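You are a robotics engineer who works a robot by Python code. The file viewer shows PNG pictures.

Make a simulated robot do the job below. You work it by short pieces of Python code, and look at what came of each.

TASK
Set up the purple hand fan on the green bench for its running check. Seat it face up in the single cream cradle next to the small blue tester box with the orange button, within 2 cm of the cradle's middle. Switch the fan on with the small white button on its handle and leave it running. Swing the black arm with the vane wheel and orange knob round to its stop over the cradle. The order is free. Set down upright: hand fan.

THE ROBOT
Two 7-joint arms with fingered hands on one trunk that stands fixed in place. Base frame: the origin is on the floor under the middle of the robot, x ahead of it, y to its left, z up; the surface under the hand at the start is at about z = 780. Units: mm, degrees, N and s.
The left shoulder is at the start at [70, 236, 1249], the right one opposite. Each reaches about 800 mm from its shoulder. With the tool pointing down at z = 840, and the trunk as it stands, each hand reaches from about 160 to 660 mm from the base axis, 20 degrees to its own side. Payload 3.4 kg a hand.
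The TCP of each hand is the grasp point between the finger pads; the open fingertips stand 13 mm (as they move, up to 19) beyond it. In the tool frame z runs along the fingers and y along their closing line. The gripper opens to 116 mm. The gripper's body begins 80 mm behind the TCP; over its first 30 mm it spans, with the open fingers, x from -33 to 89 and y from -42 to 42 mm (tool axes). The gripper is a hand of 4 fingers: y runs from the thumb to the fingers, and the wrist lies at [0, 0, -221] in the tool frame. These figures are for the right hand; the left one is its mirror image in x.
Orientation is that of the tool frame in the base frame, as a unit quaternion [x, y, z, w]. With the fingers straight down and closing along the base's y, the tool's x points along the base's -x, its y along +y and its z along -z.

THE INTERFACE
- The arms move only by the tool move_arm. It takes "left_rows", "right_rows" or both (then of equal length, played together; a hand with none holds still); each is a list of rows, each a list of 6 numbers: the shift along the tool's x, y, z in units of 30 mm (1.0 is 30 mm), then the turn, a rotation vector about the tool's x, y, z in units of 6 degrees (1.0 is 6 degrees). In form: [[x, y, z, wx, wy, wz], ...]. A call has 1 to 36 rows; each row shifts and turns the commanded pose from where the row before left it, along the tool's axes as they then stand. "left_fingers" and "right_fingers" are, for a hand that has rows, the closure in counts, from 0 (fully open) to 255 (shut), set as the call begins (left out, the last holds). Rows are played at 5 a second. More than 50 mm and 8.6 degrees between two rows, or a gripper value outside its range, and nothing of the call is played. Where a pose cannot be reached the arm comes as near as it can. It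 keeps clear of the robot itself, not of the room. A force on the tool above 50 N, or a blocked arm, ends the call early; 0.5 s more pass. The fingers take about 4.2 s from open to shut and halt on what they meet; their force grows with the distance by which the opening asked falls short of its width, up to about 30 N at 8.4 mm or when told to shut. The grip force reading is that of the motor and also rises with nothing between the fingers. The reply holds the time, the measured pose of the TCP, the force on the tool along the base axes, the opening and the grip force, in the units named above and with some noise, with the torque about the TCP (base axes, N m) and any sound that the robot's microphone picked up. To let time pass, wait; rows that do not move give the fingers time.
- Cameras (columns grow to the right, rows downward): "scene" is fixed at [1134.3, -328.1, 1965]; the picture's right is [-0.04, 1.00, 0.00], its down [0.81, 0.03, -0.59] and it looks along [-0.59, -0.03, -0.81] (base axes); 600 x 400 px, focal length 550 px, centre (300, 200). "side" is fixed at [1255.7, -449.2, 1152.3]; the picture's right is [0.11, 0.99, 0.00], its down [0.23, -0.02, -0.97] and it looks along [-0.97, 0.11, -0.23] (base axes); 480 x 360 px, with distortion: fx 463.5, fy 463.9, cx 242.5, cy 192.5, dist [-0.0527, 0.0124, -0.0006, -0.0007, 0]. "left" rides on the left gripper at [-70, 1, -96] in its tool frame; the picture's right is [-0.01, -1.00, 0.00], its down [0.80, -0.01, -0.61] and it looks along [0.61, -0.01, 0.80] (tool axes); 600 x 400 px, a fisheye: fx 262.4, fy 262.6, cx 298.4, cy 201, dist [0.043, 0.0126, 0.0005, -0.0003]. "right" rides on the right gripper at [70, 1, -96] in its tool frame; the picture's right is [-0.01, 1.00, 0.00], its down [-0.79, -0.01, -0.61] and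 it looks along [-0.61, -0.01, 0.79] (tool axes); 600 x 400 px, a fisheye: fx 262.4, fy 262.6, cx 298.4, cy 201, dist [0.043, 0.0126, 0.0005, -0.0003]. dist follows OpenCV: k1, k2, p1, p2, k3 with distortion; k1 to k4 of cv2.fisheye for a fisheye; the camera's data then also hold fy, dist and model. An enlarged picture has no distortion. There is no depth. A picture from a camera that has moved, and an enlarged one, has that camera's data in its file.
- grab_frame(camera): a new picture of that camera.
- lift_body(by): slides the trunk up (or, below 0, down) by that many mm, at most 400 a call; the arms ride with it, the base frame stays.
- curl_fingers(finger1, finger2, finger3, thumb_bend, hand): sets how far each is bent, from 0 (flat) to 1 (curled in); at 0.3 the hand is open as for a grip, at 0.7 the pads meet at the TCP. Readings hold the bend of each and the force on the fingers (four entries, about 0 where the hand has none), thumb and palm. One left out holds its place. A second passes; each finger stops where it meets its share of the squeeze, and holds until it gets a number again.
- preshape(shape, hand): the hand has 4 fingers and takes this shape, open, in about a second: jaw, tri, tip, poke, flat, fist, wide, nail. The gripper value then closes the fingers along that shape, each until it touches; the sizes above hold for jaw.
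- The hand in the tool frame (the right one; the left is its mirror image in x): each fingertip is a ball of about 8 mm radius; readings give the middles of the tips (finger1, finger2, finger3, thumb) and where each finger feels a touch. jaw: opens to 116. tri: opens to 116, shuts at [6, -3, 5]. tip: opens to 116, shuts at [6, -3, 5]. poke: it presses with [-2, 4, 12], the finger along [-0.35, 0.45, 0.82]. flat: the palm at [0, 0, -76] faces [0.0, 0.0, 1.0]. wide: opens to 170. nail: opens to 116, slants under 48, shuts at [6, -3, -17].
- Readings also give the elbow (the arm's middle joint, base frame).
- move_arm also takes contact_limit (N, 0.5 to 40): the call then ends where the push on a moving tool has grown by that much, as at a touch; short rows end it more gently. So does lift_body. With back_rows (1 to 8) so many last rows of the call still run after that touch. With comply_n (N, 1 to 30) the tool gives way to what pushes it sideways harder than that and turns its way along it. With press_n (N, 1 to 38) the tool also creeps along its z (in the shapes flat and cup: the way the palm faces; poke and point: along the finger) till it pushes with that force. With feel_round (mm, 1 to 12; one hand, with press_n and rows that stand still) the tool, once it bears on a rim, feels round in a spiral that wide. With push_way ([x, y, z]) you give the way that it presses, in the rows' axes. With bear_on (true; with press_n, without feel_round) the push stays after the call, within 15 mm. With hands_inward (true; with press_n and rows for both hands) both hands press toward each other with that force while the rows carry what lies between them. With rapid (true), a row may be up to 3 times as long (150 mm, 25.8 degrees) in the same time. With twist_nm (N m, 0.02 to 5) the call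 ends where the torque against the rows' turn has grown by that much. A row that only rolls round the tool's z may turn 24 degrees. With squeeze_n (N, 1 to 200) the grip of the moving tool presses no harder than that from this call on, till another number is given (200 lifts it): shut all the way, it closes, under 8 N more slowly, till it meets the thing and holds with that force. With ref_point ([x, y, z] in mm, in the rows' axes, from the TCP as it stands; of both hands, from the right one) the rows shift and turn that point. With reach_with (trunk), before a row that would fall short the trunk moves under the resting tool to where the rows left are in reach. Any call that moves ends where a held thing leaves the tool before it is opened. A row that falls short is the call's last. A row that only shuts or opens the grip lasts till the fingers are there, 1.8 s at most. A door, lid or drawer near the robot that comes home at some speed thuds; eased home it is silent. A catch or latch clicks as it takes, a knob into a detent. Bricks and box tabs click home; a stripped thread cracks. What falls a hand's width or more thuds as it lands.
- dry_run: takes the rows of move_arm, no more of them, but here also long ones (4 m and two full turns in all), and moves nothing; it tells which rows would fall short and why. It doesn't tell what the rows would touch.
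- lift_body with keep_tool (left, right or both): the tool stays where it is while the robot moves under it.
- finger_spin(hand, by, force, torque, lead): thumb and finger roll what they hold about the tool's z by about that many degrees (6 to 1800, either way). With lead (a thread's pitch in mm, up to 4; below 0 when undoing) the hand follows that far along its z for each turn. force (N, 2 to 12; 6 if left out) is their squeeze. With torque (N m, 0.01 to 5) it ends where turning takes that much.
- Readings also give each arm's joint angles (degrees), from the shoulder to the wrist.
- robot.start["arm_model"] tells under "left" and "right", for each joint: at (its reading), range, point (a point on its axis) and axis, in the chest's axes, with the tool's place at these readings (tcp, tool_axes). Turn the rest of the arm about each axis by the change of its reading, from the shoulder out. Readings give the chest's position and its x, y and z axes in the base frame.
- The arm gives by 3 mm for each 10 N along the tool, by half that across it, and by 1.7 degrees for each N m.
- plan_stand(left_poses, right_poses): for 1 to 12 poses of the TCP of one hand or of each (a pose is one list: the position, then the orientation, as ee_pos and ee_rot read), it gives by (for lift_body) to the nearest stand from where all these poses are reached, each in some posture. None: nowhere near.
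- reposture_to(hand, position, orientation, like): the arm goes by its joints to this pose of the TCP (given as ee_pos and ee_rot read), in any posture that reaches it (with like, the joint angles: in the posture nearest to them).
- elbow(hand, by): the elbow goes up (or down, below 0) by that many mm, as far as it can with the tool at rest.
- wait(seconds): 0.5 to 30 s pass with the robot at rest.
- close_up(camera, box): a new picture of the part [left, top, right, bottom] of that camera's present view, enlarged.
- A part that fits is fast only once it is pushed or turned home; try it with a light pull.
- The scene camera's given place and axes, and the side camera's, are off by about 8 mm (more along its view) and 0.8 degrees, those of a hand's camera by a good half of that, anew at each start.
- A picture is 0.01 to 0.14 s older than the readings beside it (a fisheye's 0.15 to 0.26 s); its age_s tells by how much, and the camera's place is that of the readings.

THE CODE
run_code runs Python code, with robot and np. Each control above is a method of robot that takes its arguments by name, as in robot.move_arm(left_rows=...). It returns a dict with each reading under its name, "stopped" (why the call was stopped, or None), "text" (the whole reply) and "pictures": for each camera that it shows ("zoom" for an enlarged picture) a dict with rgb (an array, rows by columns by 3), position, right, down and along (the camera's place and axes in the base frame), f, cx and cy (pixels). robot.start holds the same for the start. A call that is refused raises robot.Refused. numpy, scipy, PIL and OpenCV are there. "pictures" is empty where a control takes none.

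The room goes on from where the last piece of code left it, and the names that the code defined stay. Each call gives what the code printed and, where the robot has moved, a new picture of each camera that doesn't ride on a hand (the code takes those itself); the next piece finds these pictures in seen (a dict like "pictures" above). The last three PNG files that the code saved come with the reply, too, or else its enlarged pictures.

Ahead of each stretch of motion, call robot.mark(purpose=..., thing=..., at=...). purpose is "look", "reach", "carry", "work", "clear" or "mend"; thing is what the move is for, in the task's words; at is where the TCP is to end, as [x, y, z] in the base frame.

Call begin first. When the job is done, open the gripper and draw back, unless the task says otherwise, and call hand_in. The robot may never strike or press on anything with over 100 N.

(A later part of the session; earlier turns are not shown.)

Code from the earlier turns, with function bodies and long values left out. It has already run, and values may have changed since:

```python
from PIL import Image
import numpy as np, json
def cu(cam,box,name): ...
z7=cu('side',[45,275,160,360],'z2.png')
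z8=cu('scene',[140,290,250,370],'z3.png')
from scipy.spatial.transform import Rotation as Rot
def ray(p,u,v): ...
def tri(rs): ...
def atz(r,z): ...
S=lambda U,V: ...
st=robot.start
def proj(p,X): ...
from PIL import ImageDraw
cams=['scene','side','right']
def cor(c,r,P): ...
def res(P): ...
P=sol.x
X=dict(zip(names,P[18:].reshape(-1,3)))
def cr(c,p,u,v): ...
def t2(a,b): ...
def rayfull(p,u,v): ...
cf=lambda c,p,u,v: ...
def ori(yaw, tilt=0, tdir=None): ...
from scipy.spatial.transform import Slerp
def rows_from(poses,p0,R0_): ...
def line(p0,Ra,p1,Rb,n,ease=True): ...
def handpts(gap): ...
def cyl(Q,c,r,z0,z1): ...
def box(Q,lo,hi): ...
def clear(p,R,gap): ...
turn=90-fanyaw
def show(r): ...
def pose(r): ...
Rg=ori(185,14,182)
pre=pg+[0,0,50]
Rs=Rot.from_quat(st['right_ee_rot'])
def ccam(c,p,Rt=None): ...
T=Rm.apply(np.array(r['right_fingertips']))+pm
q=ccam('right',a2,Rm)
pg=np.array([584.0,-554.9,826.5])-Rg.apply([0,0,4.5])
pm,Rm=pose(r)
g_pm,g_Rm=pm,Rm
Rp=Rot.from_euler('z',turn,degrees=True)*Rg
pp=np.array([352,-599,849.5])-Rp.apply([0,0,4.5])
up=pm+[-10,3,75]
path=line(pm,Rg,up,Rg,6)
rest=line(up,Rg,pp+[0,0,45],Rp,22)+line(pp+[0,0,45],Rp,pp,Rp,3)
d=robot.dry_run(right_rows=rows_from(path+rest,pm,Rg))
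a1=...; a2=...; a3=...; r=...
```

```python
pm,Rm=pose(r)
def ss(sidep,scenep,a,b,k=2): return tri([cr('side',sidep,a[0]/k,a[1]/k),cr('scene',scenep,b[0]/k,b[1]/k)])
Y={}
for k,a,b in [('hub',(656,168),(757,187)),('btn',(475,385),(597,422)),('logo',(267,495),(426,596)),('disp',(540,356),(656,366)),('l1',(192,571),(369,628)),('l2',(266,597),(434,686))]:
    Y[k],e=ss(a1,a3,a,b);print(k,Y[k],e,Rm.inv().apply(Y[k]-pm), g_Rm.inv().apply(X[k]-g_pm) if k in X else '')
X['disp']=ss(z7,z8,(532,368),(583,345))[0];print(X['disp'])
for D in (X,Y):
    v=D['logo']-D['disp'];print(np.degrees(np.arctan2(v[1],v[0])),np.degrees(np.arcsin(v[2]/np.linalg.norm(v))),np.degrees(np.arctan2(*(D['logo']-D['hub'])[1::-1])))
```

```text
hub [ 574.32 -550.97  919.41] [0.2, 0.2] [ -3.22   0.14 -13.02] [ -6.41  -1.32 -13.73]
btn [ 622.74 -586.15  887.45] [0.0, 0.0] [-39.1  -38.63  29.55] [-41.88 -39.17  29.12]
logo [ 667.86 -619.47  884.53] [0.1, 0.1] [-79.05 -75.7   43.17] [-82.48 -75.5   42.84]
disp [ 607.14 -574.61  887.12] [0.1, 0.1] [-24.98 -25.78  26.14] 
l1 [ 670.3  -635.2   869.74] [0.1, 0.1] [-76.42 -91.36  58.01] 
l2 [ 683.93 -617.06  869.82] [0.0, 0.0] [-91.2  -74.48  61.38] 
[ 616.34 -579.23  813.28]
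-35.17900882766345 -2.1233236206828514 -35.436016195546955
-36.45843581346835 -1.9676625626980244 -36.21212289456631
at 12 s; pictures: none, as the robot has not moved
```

```python
ex=Y['logo']-Y['disp'];ex/=np.linalg.norm(ex)
ez=Y['hub']-Y['disp'];ez-=ex*(ez@ex);ez/=np.linalg.norm(ez)
ez0=np.array([0,0,1.])-ex*ex[2];ez0/=np.linalg.norm(ez0);print('roll',np.degrees(np.cross(ez0,ez)@ex))
ez=(ez+2*ez0);ez/=np.linalg.norm(ez)
Rf=Rot.from_matrix(np.c_[ex,np.cross(ez,ex),ez])
Rft=Rm.inv()*Rf; hub_t=Rm.inv().apply(Y['hub']-pm)
Yf={k:Rf.inv().apply(v-Y['hub']) for k,v in Y.items()};print(Yf)
Rp=Rot.from_euler('z',90,degrees=True)*Rft.inv()
hub_goal=np.array([352,-599,868.]);pp=hub_goal-Rp.apply(hub_t);print(pp,Rp.as_quat())
hov=pp+[0,0,24]
n=21;sl=Slerp([0,1],Rot.concatenate([Rm,Rp]));path=[]
sm=lambda t:(lambda t:3*t*t-2*t**3)(np.clip(t,0,1))
for i in range(1,n+1):
    t=i/n;u=min(t/0.9,1);s=0.5*u+0.5*sm(u)
    q=pm*(1-s)+hov*s;q[2]=pm[2]+6*np.sin(np.pi*min(t/0.8,1))+(hov[2]-pm[2])*sm((t-0.72)/0.28)
    path.append((q,sl(s)))
rows=rows_from(path,pm,Rm);print(max(np.linalg.norm(a[3:])*6 for a in rows))
for q,Q in path[10:]: print(q,(q+Q.apply(hub_t))[2]-65.3,clear(q,Q,44))
print(robot.dry_run(right_rows=rows)['text'])
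```

```text
roll 0.9247200284758782
{'hub': array([0., 0., 0.]), 'btn': array([ 60.91,   0.32, -29.89]), 'logo': array([117.07,   0.33, -30.88]), 'disp': array([ 41.53,   0.33, -30.88]), 'l1': array([128.88, -10.94, -45.22]), 'l2': array([129.07,  11.74, -45.25])}
[ 352.29 -598.28  854.61] [-0.9   0.41  0.11  0.07]
8.359756886304025
[ 440.7  -579.58  911.3 ] 859.4084417972009 {'post': 89, 'hub': 84, 'ring': 82, 'bar': 88, 'knob': 116, 'tester': 59}
[ 426.43 -582.6   910.69] 858.7931193262217 {'post': 79, 'hub': 74, 'ring': 67, 'bar': 77, 'knob': 113, 'tester': 59}
[ 412.66 -585.51  909.91] 858.0142629776471 {'post': 66, 'hub': 63, 'ring': 54, 'bar': 68, 'knob': 99, 'tester': 59}
[ 399.6  -588.27  909.  ] 857.0990277243806 {'post': 52, 'hub': 50, 'ring': 43, 'bar': 56, 'knob': 88, 'tester': 58}
[ 387.44 -590.84  907.98] 856.0793180156131 {'post': 41, 'hub': 39, 'ring': 33, 'bar': 45, 'knob': 78, 'tester': 57}
[ 376.37 -593.18  905.24] 853.333613142201 {'post': 33, 'hub': 30, 'ring': 25, 'bar': 34, 'knob': 69, 'tester': 54}
[ 366.59 -595.25  899.39] 847.484979783972 {'post': 27, 'hub': 23, 'ring': 17, 'bar': 25, 'knob': 62, 'tester': 49}
[ 358.31 -597.    892.72] 840.816800178085 {'post': 25, 'hub': 19, 'ring': 12, 'bar': 16, 'knob': 57, 'tester': 44}
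[ 352.29 -598.28  885.96] 834.0518576283073 {'post': 21, 'hub': 16, 'ring': 7, 'bar': 10, 'knob': 53, 'tester': 39}
[ 352.29 -598.28  880.71] 828.8074606544488 {'post': 21, 'hub': 16, 'ring': 7, 'bar': 9, 'knob': 53, 'tester': 35}
[ 352.29 -598.28  878.61] 826.7 {'post': 21, 'hub': 16, 'ring': 7, 'bar': 9, 'knob': 53, 'tester': 33}
every row is in reach
right fingertips at the last pose, as now bent (base frame): [[340.0, -631.0, 870.0], [317.0, -603.0, 880.0], [359.0, -566.0, 882.0], [383.0, -593.0, 872.0]]
at 12 s; pictures: scene, side
```

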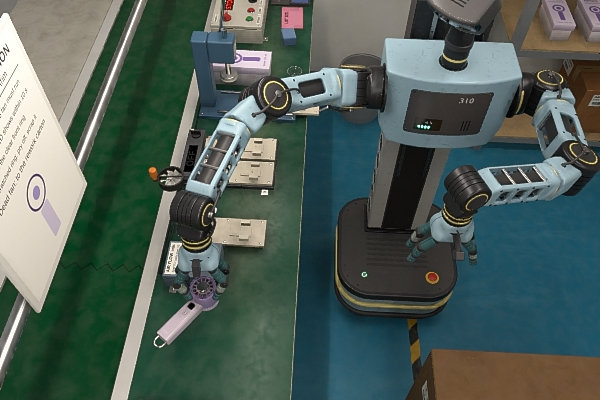

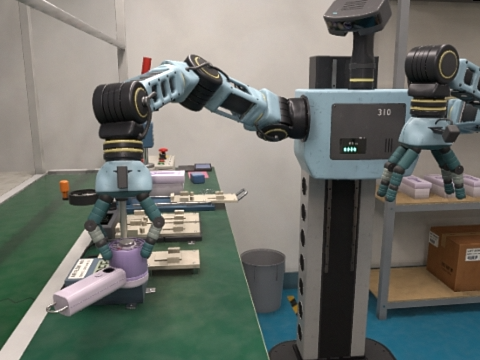

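```python
path=[(q+np.array([1.5,1.5,0])*(i+1)/n,Q) for i,(q,Q) in enumerate(path)]
robot.mark(purpose='carry',thing='purple hand fan',at=[float(a) for a in pp])
r=robot.move_arm(right_rows=rows_from(path,pm,Rm)); show(r)
def big(*ns):
    for n_ in ns:
        im=Image.open(n_+'.png'); im.resize((im.width*2,im.height*2),Image.LANCZOS).save(n_+'.png')
def cu(cam,box,name):
    p=robot.close_up(camera=cam,box=box)['pictures']['zoom'];Image.fromarray(p['rgb']).save(name);return p
a1=cu('side',[90,195,210,280],'z1.png'); a2=cu('right',[170,40,420,290],'z2.png'); a3=cu('scene',[170,185,280,258],'z3.png');big('z1','z3')
```

```text
stopped: None
time_s: 17.1
right_ee_pos: [352.9, -597.4, 879.0]
right_ee_rot: [0.903, -0.407, -0.114, -0.072]
right_contact_force: [-0.4, 0.1, -1.8]
right_moment: [-0.05, 0.03, 0.02]
right_finger_gap: 41.7
right_grip_force: 21.9
right_shape: jaw
right_bend: [0.55, 0.56, 0.56, 0.55]
right_finger forces: [21.0, 20.3, 18.2, 0.1, 21.4, 0.0]
right_fingertips: [[19.5, 30.2, 4.1], [-18.7, 28.3, 4.1], [-19.4, -27.7, 4.1], [18.5, -27.6, 3.9]]
right_touch: [[17.3, 24.3, 5.3], [-15.2, 25.0, 3.1], [-15.8, -24.1, 2.6], [17.4, -24.4, 5.7]]
right_joint angles: [-22.3, 96.1, 21.3, 66.3, -75.5, 103.6, -61.8]
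right_elbow: [109.5, -509.6, 1085.0]
right joints allow a turn about the tool's z of: [240.0, -110.0]
trunk travel left (down, up): [-566.0, 374.0]
chest position: [2.7, -2.7, 1060.3]
chest axes: [[1.0, 0.0, -0.0026], [0.0, 1.0, 0.0024], [0.0026, -0.0024, 1.0]]
at 17 s; pictures: scene, side, z2.png, z1.png, z3.png
```

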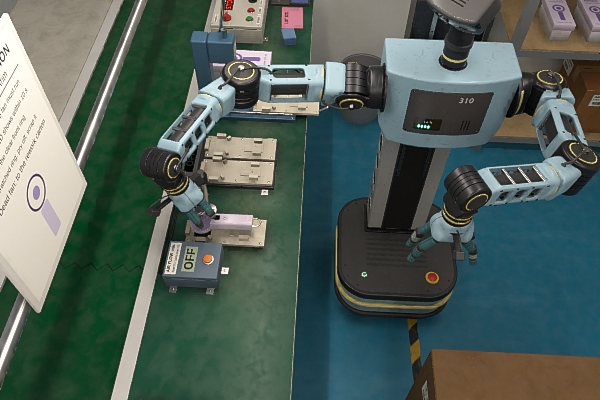

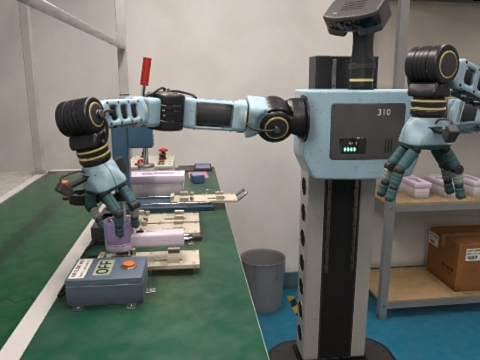

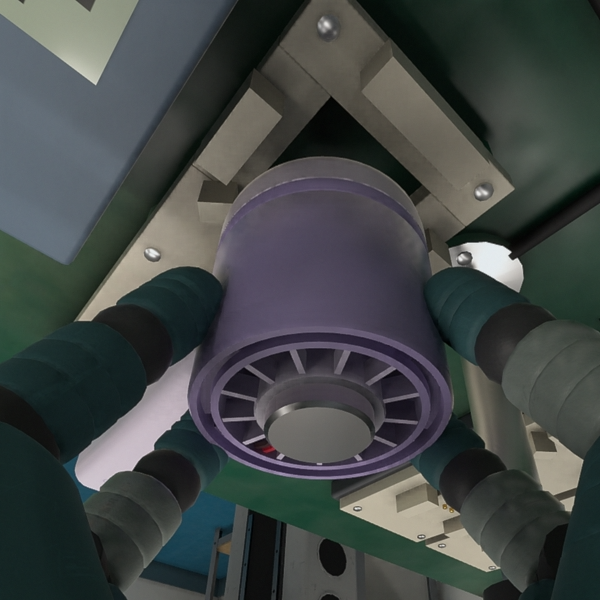

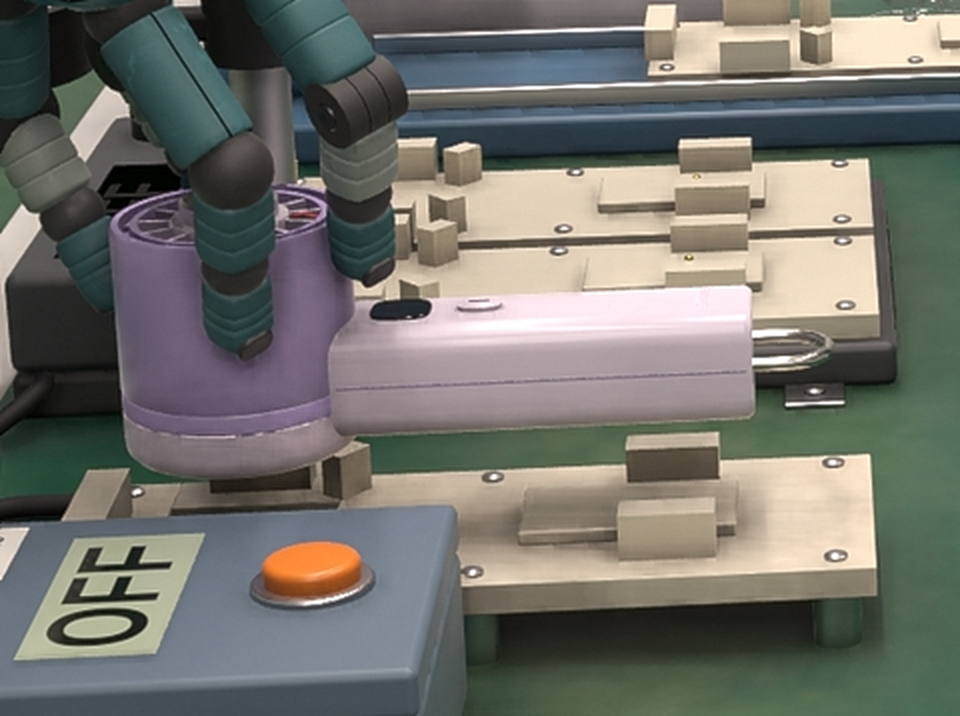

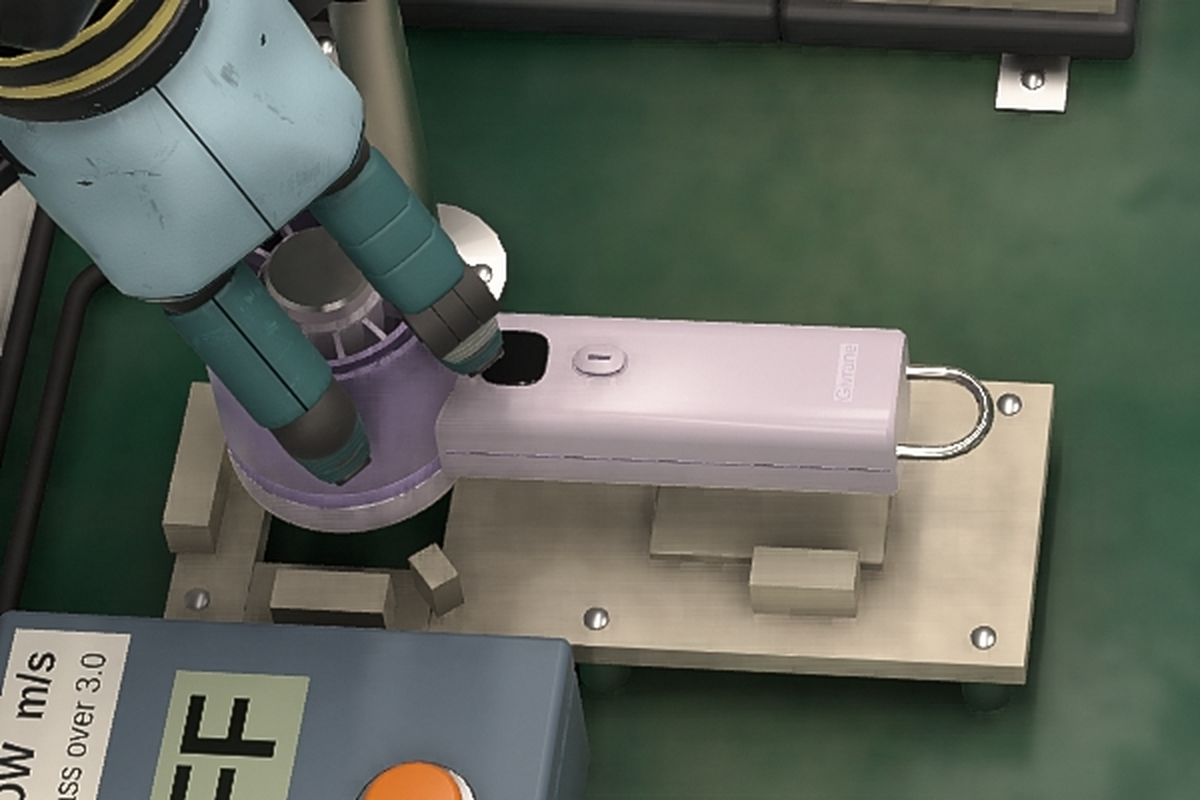

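```python
pm,Rm=pose(r)
Z={}
for k,a,b in [('btn',(479,302),(600,357)),('logo',(702,298),(846,372)),('disp',(401,309),(514,357)),('l1',(753,334),(907,372)),('l2',(753,365),(897,452))]:
    Z[k],e=ss(a1,a3,a,b);print(k,Z[k],e,pm+Rm.apply(hub_t+Rft.apply(Yf[k])))
for k,a,b in [('C',(833,462),(1009,404)),('F',(835,555),(983,637)),('E',(471,571),(596,618))]: print(k,ss(a1,a3,a,b),X[k])
hp=pm+Rm.apply(hub_t);print('hub pred',hp,atz(cr('scene',a3,316/2,268/2),hp[2]))
# head silhouette in the side view at plane x=352
for u,v in [(112,235),(352,290),(125,420),(121,380)]:
    o,d=cr('side',a1,u/2,v/2);print(o+d*(353-o[0])/d[0])
q=ccam('right',a2,Rm)
for k,uv in [('A',(484,190)),('D',(328,27)),('E',(152,254))]: print(k,atz(ray(q,*uv),803.8),X[k])
# overlay of the predicted head
for nm,c,p in [('z1','side',a1),('z3','scene',a3),('z2','right',a2)]:
    q=ccam(c,p,Rm);im=Image.fromarray(p['rgb']);im=im.resize((im.width*2,im.height*2),Image.LANCZOS);d=ImageDraw.Draw(im)
    for dz in (-4.7,-55):
        for a in np.arange(0,360,10):
            w=pm+Rm.apply(hub_t+Rft.apply([29*np.cos(np.radians(a)),29*np.sin(np.radians(a)),dz]));u,v=proj(q,w)*2;d.ellipse([u-1.5,v-1.5,u+1.5,v+1.5],fill='yellow')
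    im.save(nm+'.png')
```

```text
btn [ 352.93 -536.78  863.34] [0.1, 0.1] [ 352.48 -537.27  862.31]
logo [ 353.14 -480.94  862.19] [0.2, 0.2] [ 352.68 -481.1   861.15]
disp [ 353.42 -556.26  862.46] [0.0, 0.0] [ 352.39 -556.65  861.38]
l1 [ 342.9  -468.72  848.65] [0.1, 0.1] [ 363.96 -469.38  846.74]
l2 [ 364.58 -468.74  847.72] [0.1, 0.1] [ 341.27 -469.11  846.77]
C (array([ 319.62, -449.14,  804.04]), [0.1, 0.1]) [ 319.25 -449.52  803.77]
F (array([ 385.3 , -449.42,  803.93]), [0.1, 0.1]) [ 385.   -449.41  803.78]
E (array([ 385.17, -539.17,  804.1 ]), [0.0, 0.0]) [ 384.79 -539.34  803.8 ]
hub pred [ 352.65 -598.08  892.4 ] [ 352.61 -597.57  892.4 ]
[ 353.   -625.57  884.44]
[ 353.   -568.06  867.81]
[ 353.   -625.86  835.88]
[ 353.   -626.09  846.49]
A [ 315.08 -633.01  803.8 ] [ 318.89 -632.01  803.79]
D [ 380.22 -632.64  803.8 ] [ 384.81 -632.07  803.78]
E [ 380.25 -540.66  803.8 ] [ 384.79 -539.34  803.8 ]
at 17 s; pictures: z1.png, z3.png, z2.png
```

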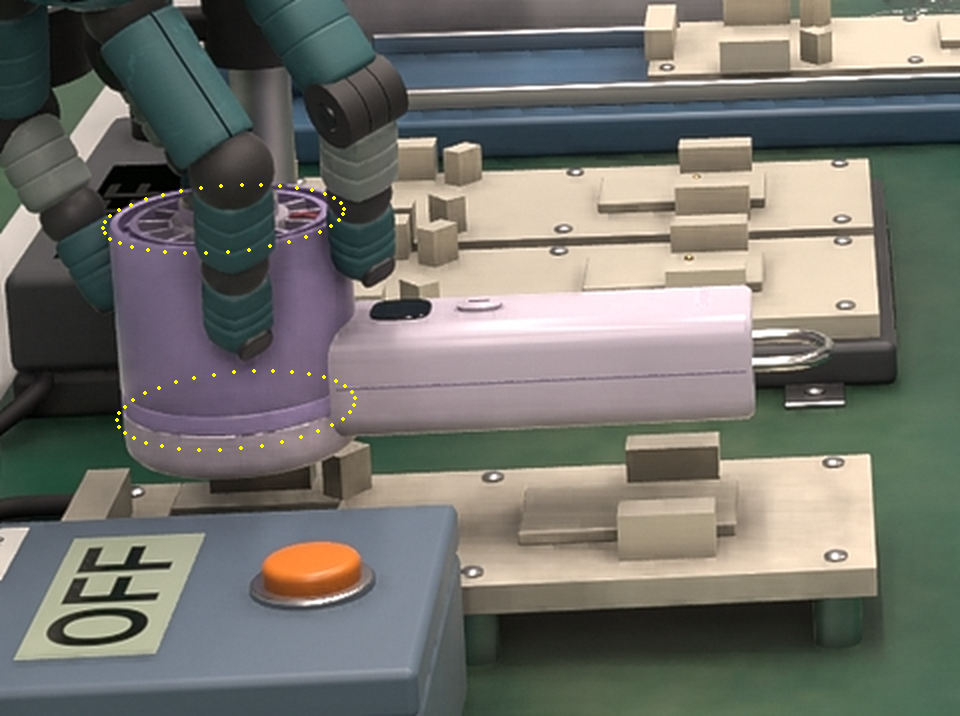

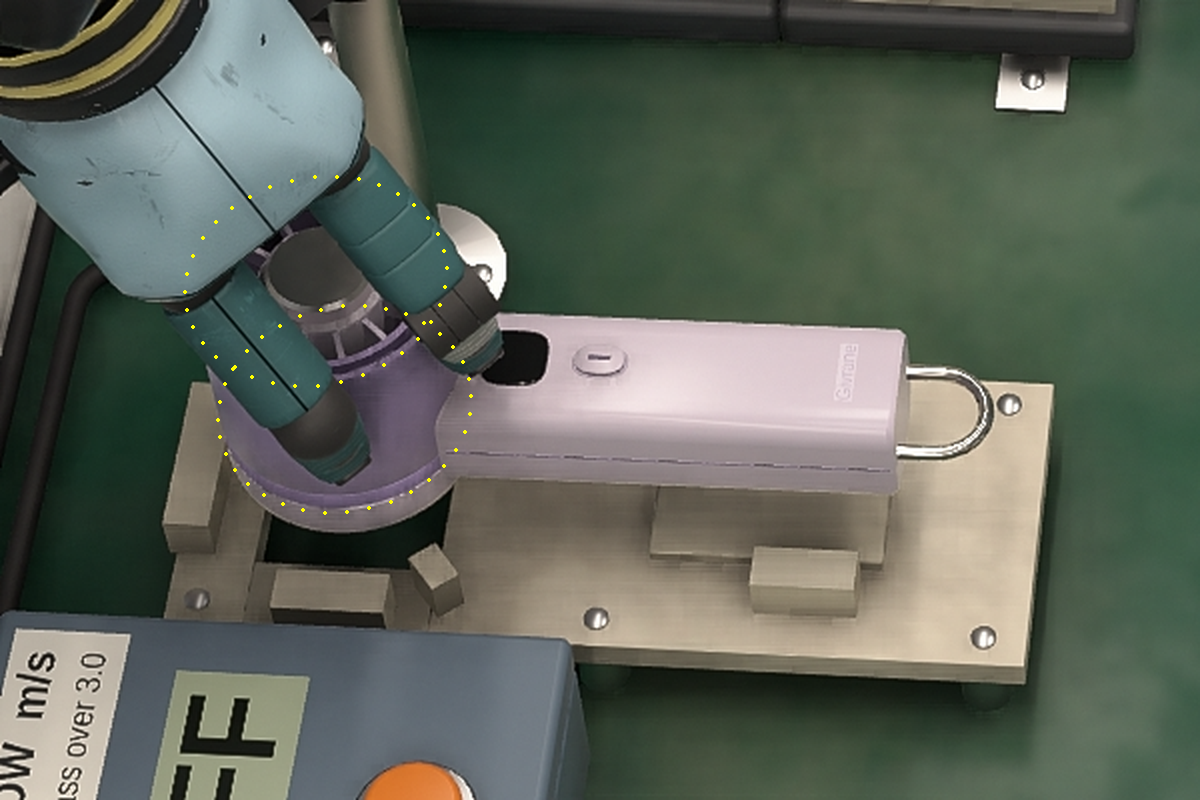

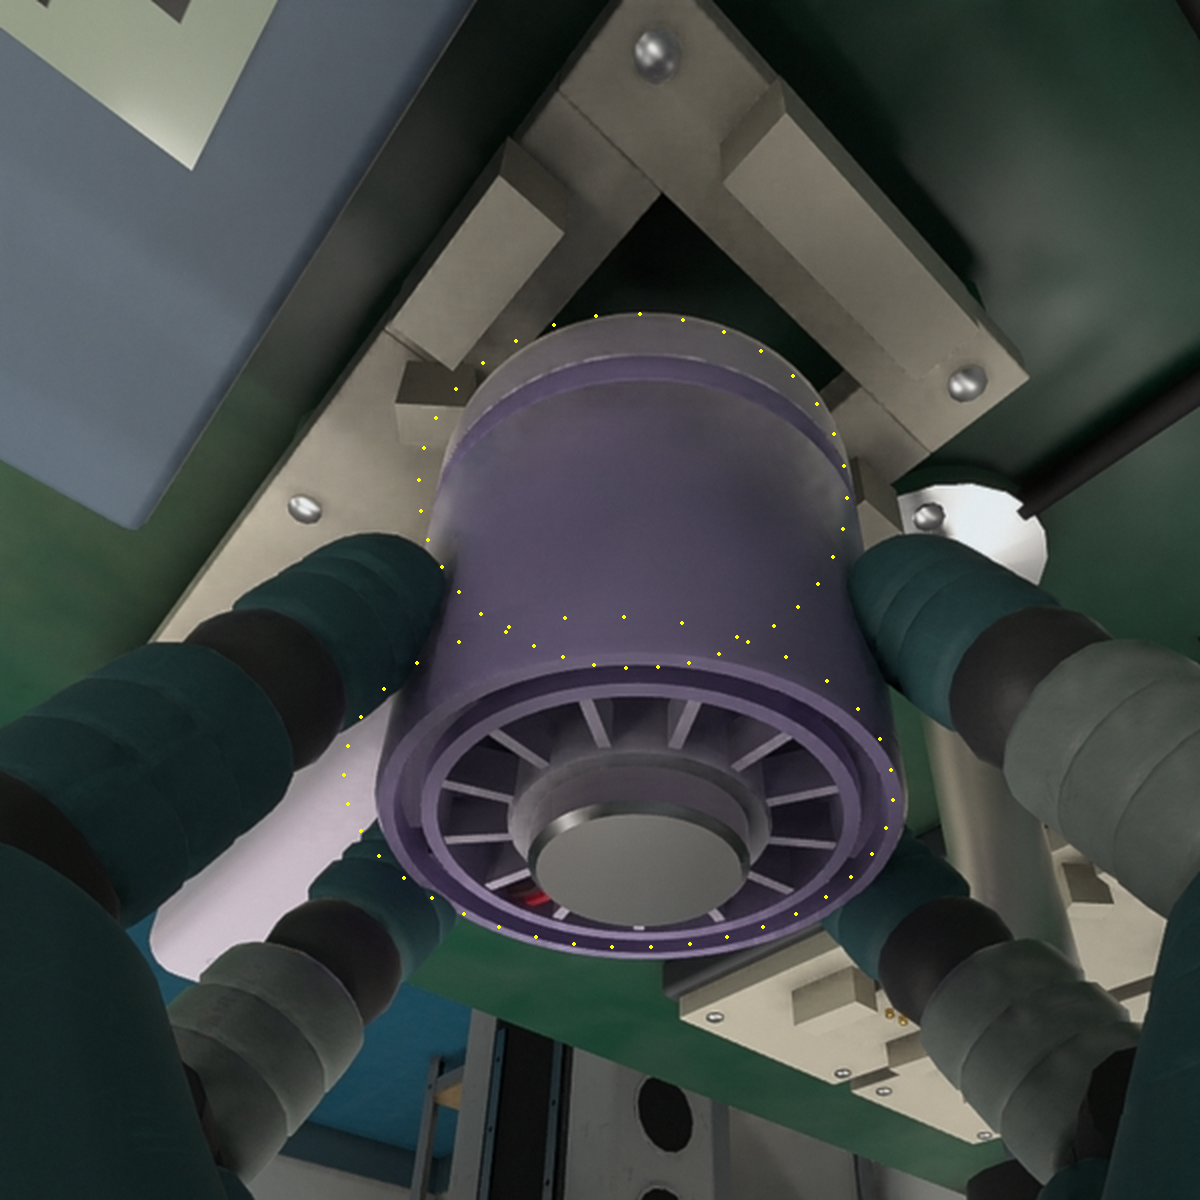

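```python
h_pm=pm.copy()
dxy=np.array([-0.8,-1.7,0])
path=[(pm+dxy*f+[0,0,-z],Rm) for f,z in [(0.6,4),(1,9),(1,13),(1,17),(1,20),(1,22.5),(1,24.5),(1,26),(1,27.5)]]
r=robot.move_arm(right_rows=rows_from(path,pm,Rm),contact_limit=4); show(r)
a1=cu('side',[90,195,210,280],'z1.png'); a2=cu('right',[170,40,420,290],'z2.png'); a3=cu('scene',[170,185,280,258],'z3.png');big('z1','z3')
```

```text
stopped: None
time_s: 19.6
right_ee_pos: [352.1, -598.8, 853.2]
right_ee_rot: [0.904, -0.407, -0.113, -0.071]
right_contact_force: [0.0, -0.7, 1.3]
right_moment: [-0.16, 0.07, -0.01]
right_finger_gap: 41.9
right_grip_force: 22.2
right_shape: jaw
right_bend: [0.55, 0.56, 0.56, 0.55]
right_finger forces: [21.5, 19.8, 18.6, 0.0, 21.7, 0.1]
right_fingertips: [[19.5, 30.2, 4.1], [-18.7, 28.3, 4.1], [-19.4, -27.7, 4.1], [18.5, -27.6, 3.9]]
right_touch: [[16.8, 25.1, 4.5], [-15.2, 24.0, 4.6], [-15.5, -23.7, 3.4], [17.6, -23.8, 4.1]]
right_joint angles: [-25.5, 95.9, 19.7, 66.2, -74.1, 99.3, -62.8]
right_elbow: [112.0, -507.5, 1081.8]
right joints allow a turn about the tool's z of: [240.0, -100.0]
trunk travel left (down, up): [-566.0, 374.0]
chest position: [2.6, -2.2, 1060.4]
chest axes: [[1.0, 0.0, -0.0025], [0.0, 1.0, 0.002], [0.0025, -0.002, 1.0]]
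at 20 s; pictures: scene, side, z2.png, z1.png, z3.png
```

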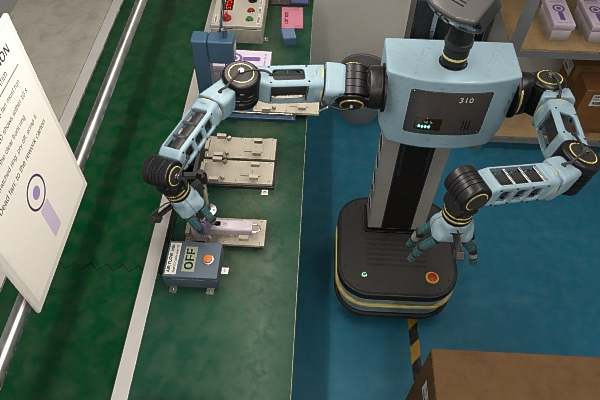

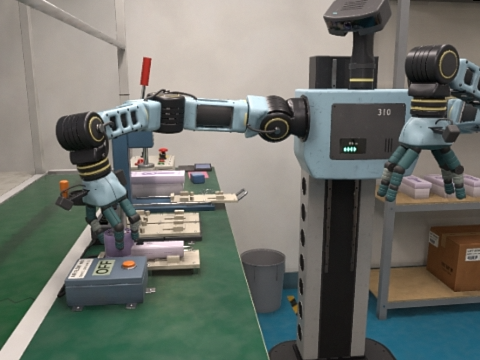

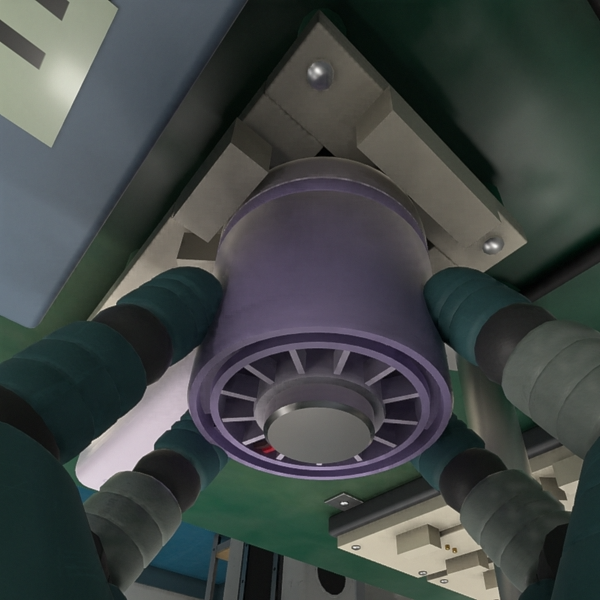

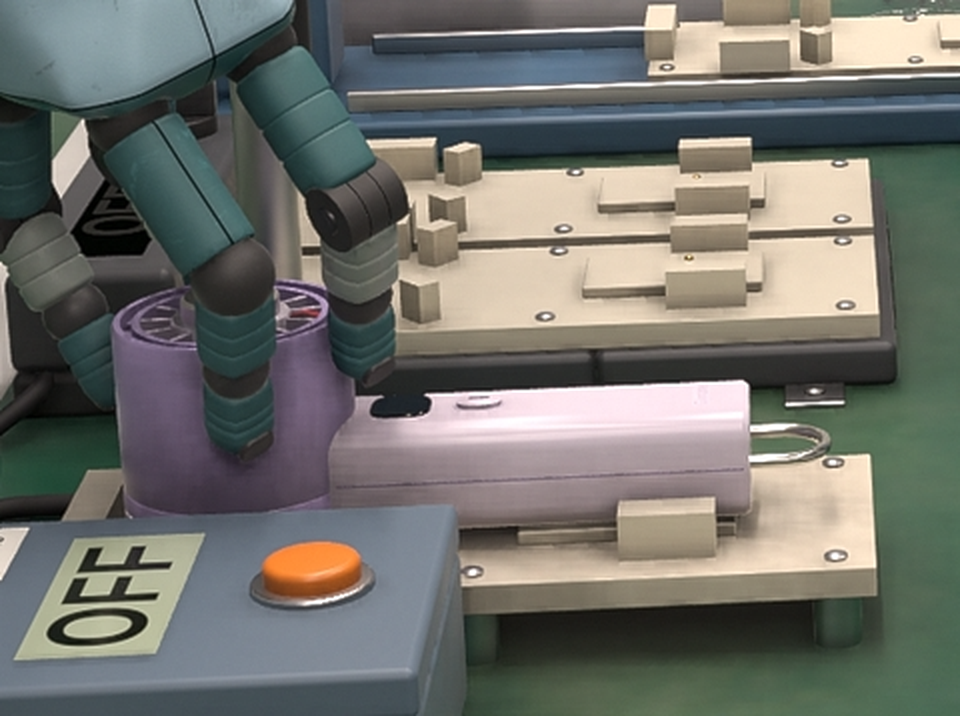

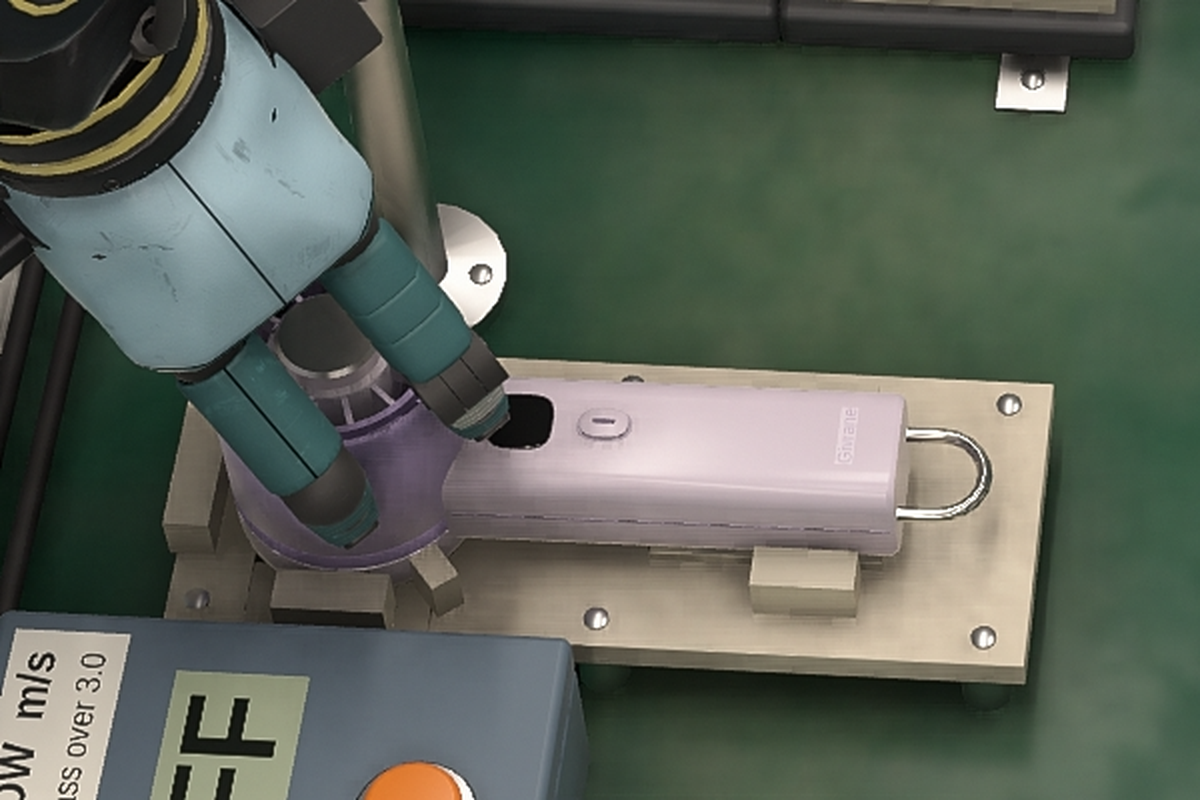

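```python
pm,Rm=pose(r)
btn,e=ss(a1,a3,(479,400),(604,422));print(btn,e,ss(a1,a3,(700,394),(847,436)))
Rk=ori(310)
prek=np.array([354,-534,905.])
p1=pm+[2,1,42]
path=line(pm,Rm,p1,Rm,4)+line(p1,Rm,prek,Rk,6)
for q,Q in path: print(q,clear(q,Q,56))
rows=rows_from(path,pm,Rm)
d=robot.dry_run(right_rows=rows);print(d['text'])
robot.mark(purpose='clear',thing='purple hand fan',at=[float(a) for a in p1])
r=robot.move_arm(right_rows=[[0]*6],right_fingers=132); show(r)
if max(r['right_finger forces'])<1:
    r=robot.move_arm(right_rows=rows[:4]); print(r['stopped'],r['right_ee_pos'],r['right_contact_force'])
    robot.mark(purpose='reach',thing='small white button on the fan handle',at=[float(a) for a in prek])
    r=robot.move_arm(right_rows=rows[4:]); print(r['stopped'],r['right_ee_pos'],r['right_contact_force'])
    r=robot.preshape(shape='poke',hand='right'); show(r)
a1=cu('side',[80,170,220,280],'z1.png'); a2=cu('right',[150,40,450,340],'z2.png'); a3=cu('scene',[160,175,280,258],'z3.png');big('z1','z3')
```

```text
[ 352.92 -538.22  837.31] [0.1, 0.1] (array([ 353.13, -482.36,  836.51]), [0.2, 0.2])
[ 352.51 -598.6   861.73] {'post': 18, 'hub': 18, 'ring': 6, 'bar': 10, 'knob': 54, 'tester': 16}
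[ 353.1 -598.3  874.2] {'post': 18, 'hub': 16, 'ring': 6, 'bar': 9, 'knob': 52, 'tester': 27}
[ 353.69 -598.    886.67] {'post': 19, 'hub': 15, 'ring': 7, 'bar': 10, 'knob': 53, 'tester': 38}
[ 354.1 -597.8  895.2] {'post': 19, 'hub': 15, 'ring': 9, 'bar': 12, 'knob': 53, 'tester': 46}
[ 354.09 -590.12  896.38] {'post': 18, 'hub': 12, 'ring': 12, 'bar': 12, 'knob': 60, 'tester': 48}
[ 354.07 -578.9   898.1 ] {'post': 12, 'hub': 7, 'ring': 18, 'bar': 13, 'knob': 70, 'tester': 50}
[ 354.05 -565.9   900.1 ] {'post': 10, 'hub': 8, 'ring': 28, 'bar': 21, 'knob': 82, 'tester': 53}
[ 354.03 -552.9   902.1 ] {'post': 16, 'hub': 15, 'ring': 40, 'bar': 32, 'knob': 96, 'tester': 55}
[ 354.01 -541.68  903.82] {'post': 25, 'hub': 23, 'ring': 51, 'bar': 37, 'knob': 107, 'tester': 58}
[ 354. -534.  905.] {'post': 33, 'hub': 30, 'ring': 59, 'bar': 41, 'knob': 116, 'tester': 60}
every row is in reach
right fingertips at the last pose, as now bent (base frame): [[342.0, -568.0, 900.0], [319.0, -538.0, 900.0], [362.0, -502.0, 900.0], [386.0, -531.0, 900.0]]
stopped: None
time_s: 20.5
right_ee_pos: [350.2, -599.0, 853.2]
right_ee_rot: [0.904, -0.406, -0.114, -0.072]
right_contact_force: [0.0, 0.1, -0.7]
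right_mean force: [0.35, -0.08, 1.09]
right_moment: [0.0, 0.0, 0.02]
right_finger_gap: 56.1
right_grip_force: 0.1
right_shape: jaw
right_bend: [0.51, 0.51, 0.51, 0.5]
right_finger forces: [0.1, 0.1, 0.0, 0.1, 0.0, 0.1]
right_fingertips: [[19.0, 35.9, 3.5], [-19.4, 36.4, 3.8], [-18.3, -36.1, 4.9], [19.0, -36.2, 5.0]]
right_joint angles: [-25.5, 95.8, 19.7, 66.1, -74.0, 99.3, -62.9]
right_elbow: [107.9, -506.1, 1084.0]
right joints allow a turn about the tool's z of: [240.0, -100.0]
trunk travel left (down, up): [-566.0, 374.0]
chest position: [2.6, -2.5, 1060.3]
chest axes: [[1.0, 0.0, -0.0025], [0.0001, 1.0, 0.0022], [0.0025, -0.0022, 1.0]]
None [351.6, -597.8, 895.5] [-0.5, -0.4, -0.5]
None [354.5, -533.2, 904.5] [0.6, -0.4, -0.7]
stopped: None
time_s: 25.6
right_ee_pos: [354.7, -533.3, 904.0]
right_ee_rot: [0.907, -0.421, -0.004, -0.004]
right_contact_force: [-0.5, 0.6, 0.0]
right_moment: [-0.04, -0.01, 0.01]
right_finger_gap: 0.0
right_grip_force: 0.0
right_shape: poke
right_bend: [0.71, 0.73, 0.73, 0.7]
right_finger forces: [0.0, 0.0, 0.0, 0.0, 0.0, 0.0]
right_fingertips: [[18.8, 15.0, -15.8], [-19.2, 11.9, -16.9], [-19.6, -11.6, -19.0], [2.0, -0.1, 5.3]]
right_joint angles: [-17.7, 74.7, 41.8, 100.2, -100.9, 115.2, -40.1]
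right_elbow: [74.0, -507.4, 1003.8]
trunk travel left (down, up): [-566.0, 374.0]
chest position: [2.2, -2.7, 1059.2]
chest axes: [[1.0, 0.0, -0.0024], [0.0, 1.0, 0.002], [0.0024, -0.002, 1.0]]
at 26 s; pictures: scene, side, z2.png, z1.png, z3.png
```

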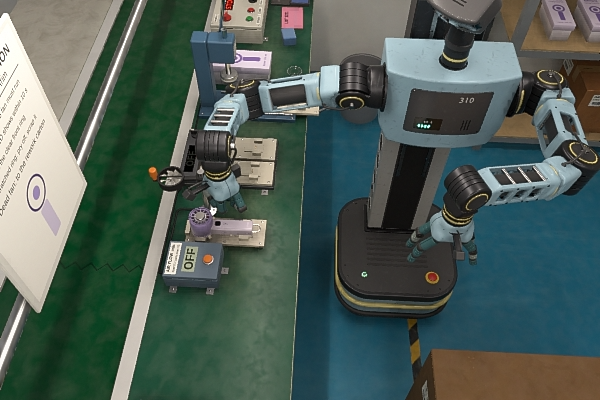

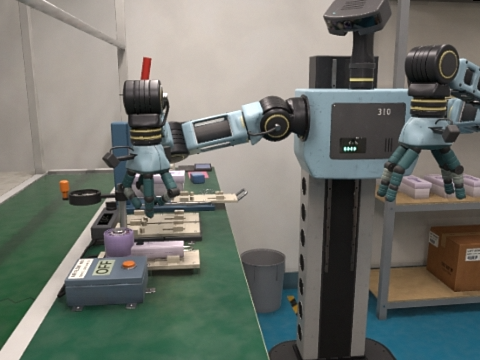

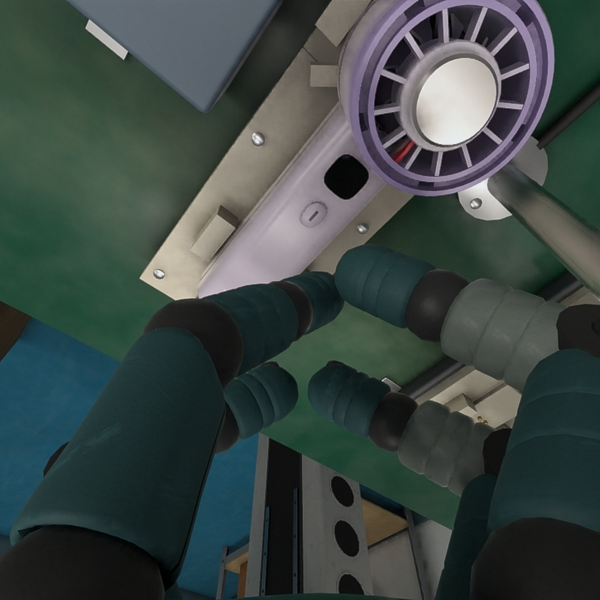

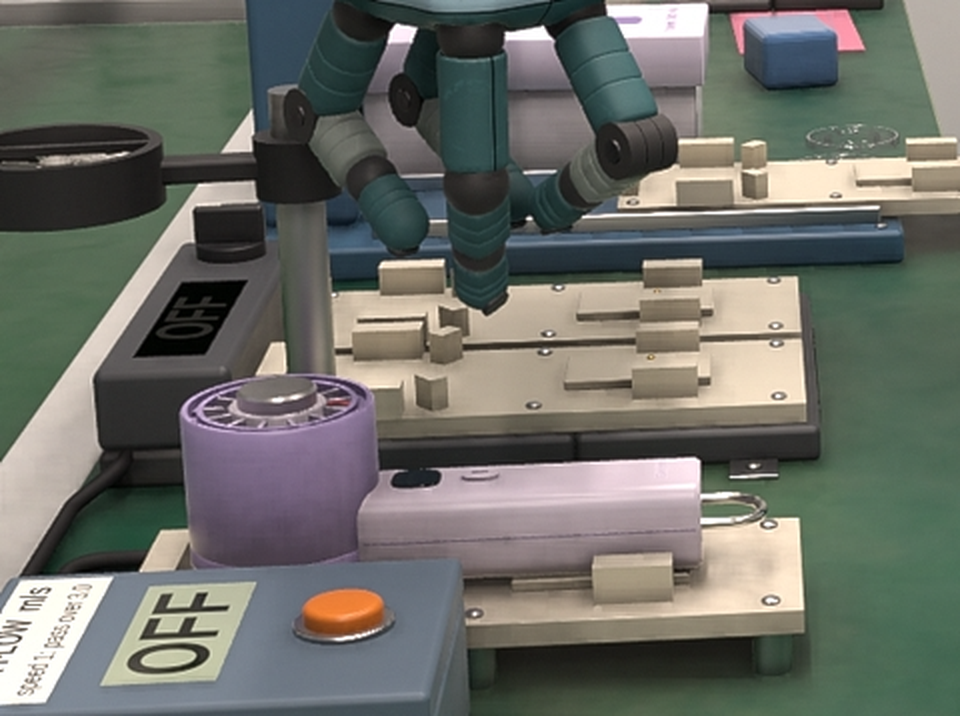

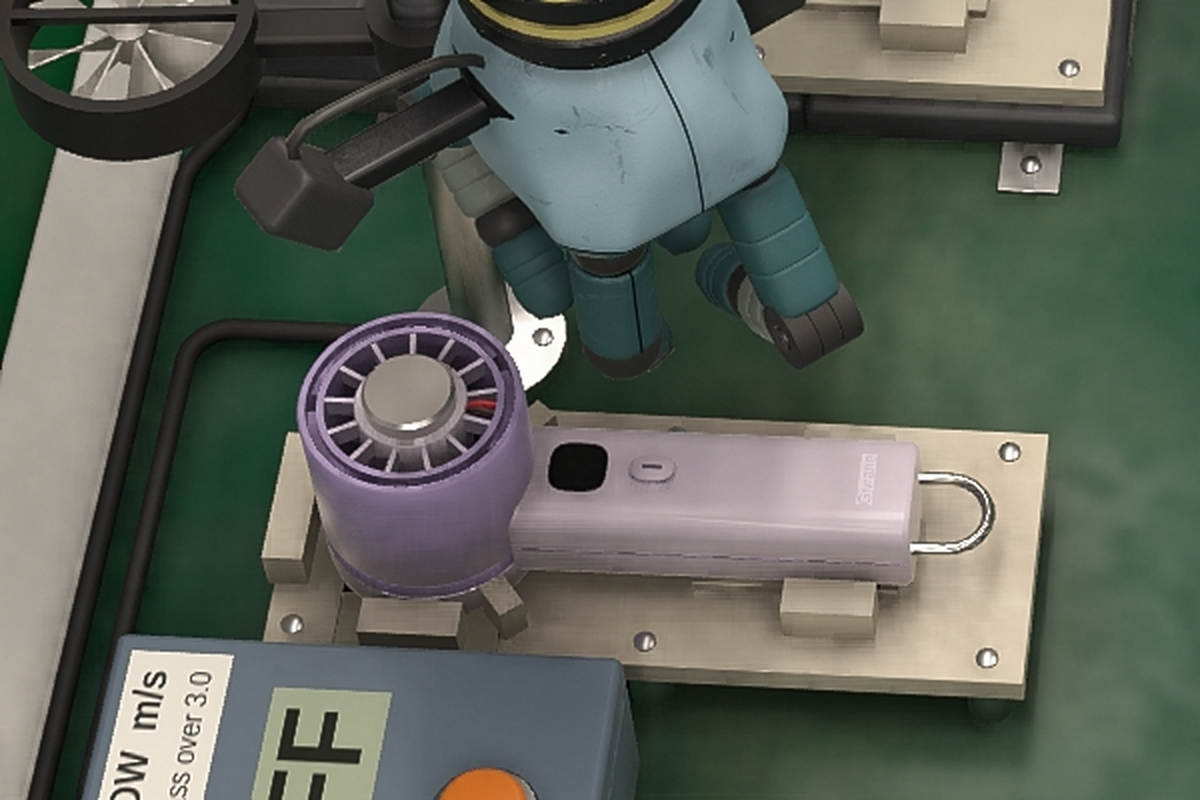

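```python
pm,Rm=pose(r)
btn,e=ss(a1,a3,(479,472),(652,466));print(btn,e,ss(a1,a3,(277,388),(408,388)))
tip_t=np.array(r['right_fingertips'][3]);tw=pm+Rm.apply(tip_t);print(tw,proj(ccam('side',a1),tw)*2)
Rk=ori(310,20,122)
tgt=btn+[-1.0,-0.4,8+10]
pk=tgt-Rk.apply(tip_t)
rows=rows_from(line(pm,Rm,pk,Rk,6),pm,Rm)
d=robot.dry_run(right_rows=rows);print(d['text'])
if 'every row is in reach' in d['text']:
    robot.mark(purpose='reach',thing='small white button on the fan handle',at=[float(a) for a in pk])
    r=robot.move_arm(right_rows=rows);show(r)
    a1=cu('side',[105,210,185,270],'z1.png'); a2=cu('right',[230,130,370,270],'z2.png'); a3=cu('scene',[175,190,275,256],'z3.png');big('z1','z3')
    pm,Rm=pose(r);tw=pm+Rm.apply(r['right_fingertips'][3]);print(tw,proj(ccam('side',a1),tw)*2,proj(ccam('scene',a3),tw)*2)
```

```text
[ 352.56 -538.29  837.59] [0.1, 0.1] (array([ 352.22, -598.1 ,  867.34]), [0.1, 0.1])
[ 356.05 -534.71  898.68] [480.24 286.18]
every row is in reach
right fingertips at the last pose, as now bent (base frame): [[344.0, -556.0, 882.0], [323.0, -526.0, 870.0], [342.0, -510.0, 871.0], [350.0, -540.0, 856.0]]
stopped: None
time_s: 27.4
right_ee_pos: [346.6, -536.8, 859.2]
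right_ee_rot: [0.893, -0.415, 0.148, 0.097]
right_contact_force: [0.0, 0.4, -1.1]
right_moment: [-0.03, 0.05, 0.01]
right_finger_gap: 0.0
right_grip_force: 0.0
right_shape: poke
right_bend: [0.73, 0.73, 0.73, 0.2]
right_finger forces: [0.1, 0.0, 0.0, 0.0, 0.0, 0.0]
right_fingertips: [[19.2, 13.6, -20.9], [-19.5, 11.4, -21.5], [-19.0, -13.6, -20.3], [1.2, 0.9, 6.6]]
right_joint angles: [-35.7, 61.6, 52.3, 122.0, -122.9, 103.3, -37.1]
right_elbow: [20.4, -487.1, 961.2]
right joints allow a turn about the tool's z of: [220.0, -140.0]
trunk travel left (down, up): [-566.0, 374.0]
chest position: [2.6, -2.1, 1059.2]
chest axes: [[1.0, 0.0, -0.0022], [0.0, 1.0, 0.0018], [0.0022, -0.0018, 1.0]]
[ 347.85 -540.18  853.47] [522.21 292.72] [590.76 341.19]
at 27 s; pictures: scene, side, z2.png, z1.png, z3.png
```

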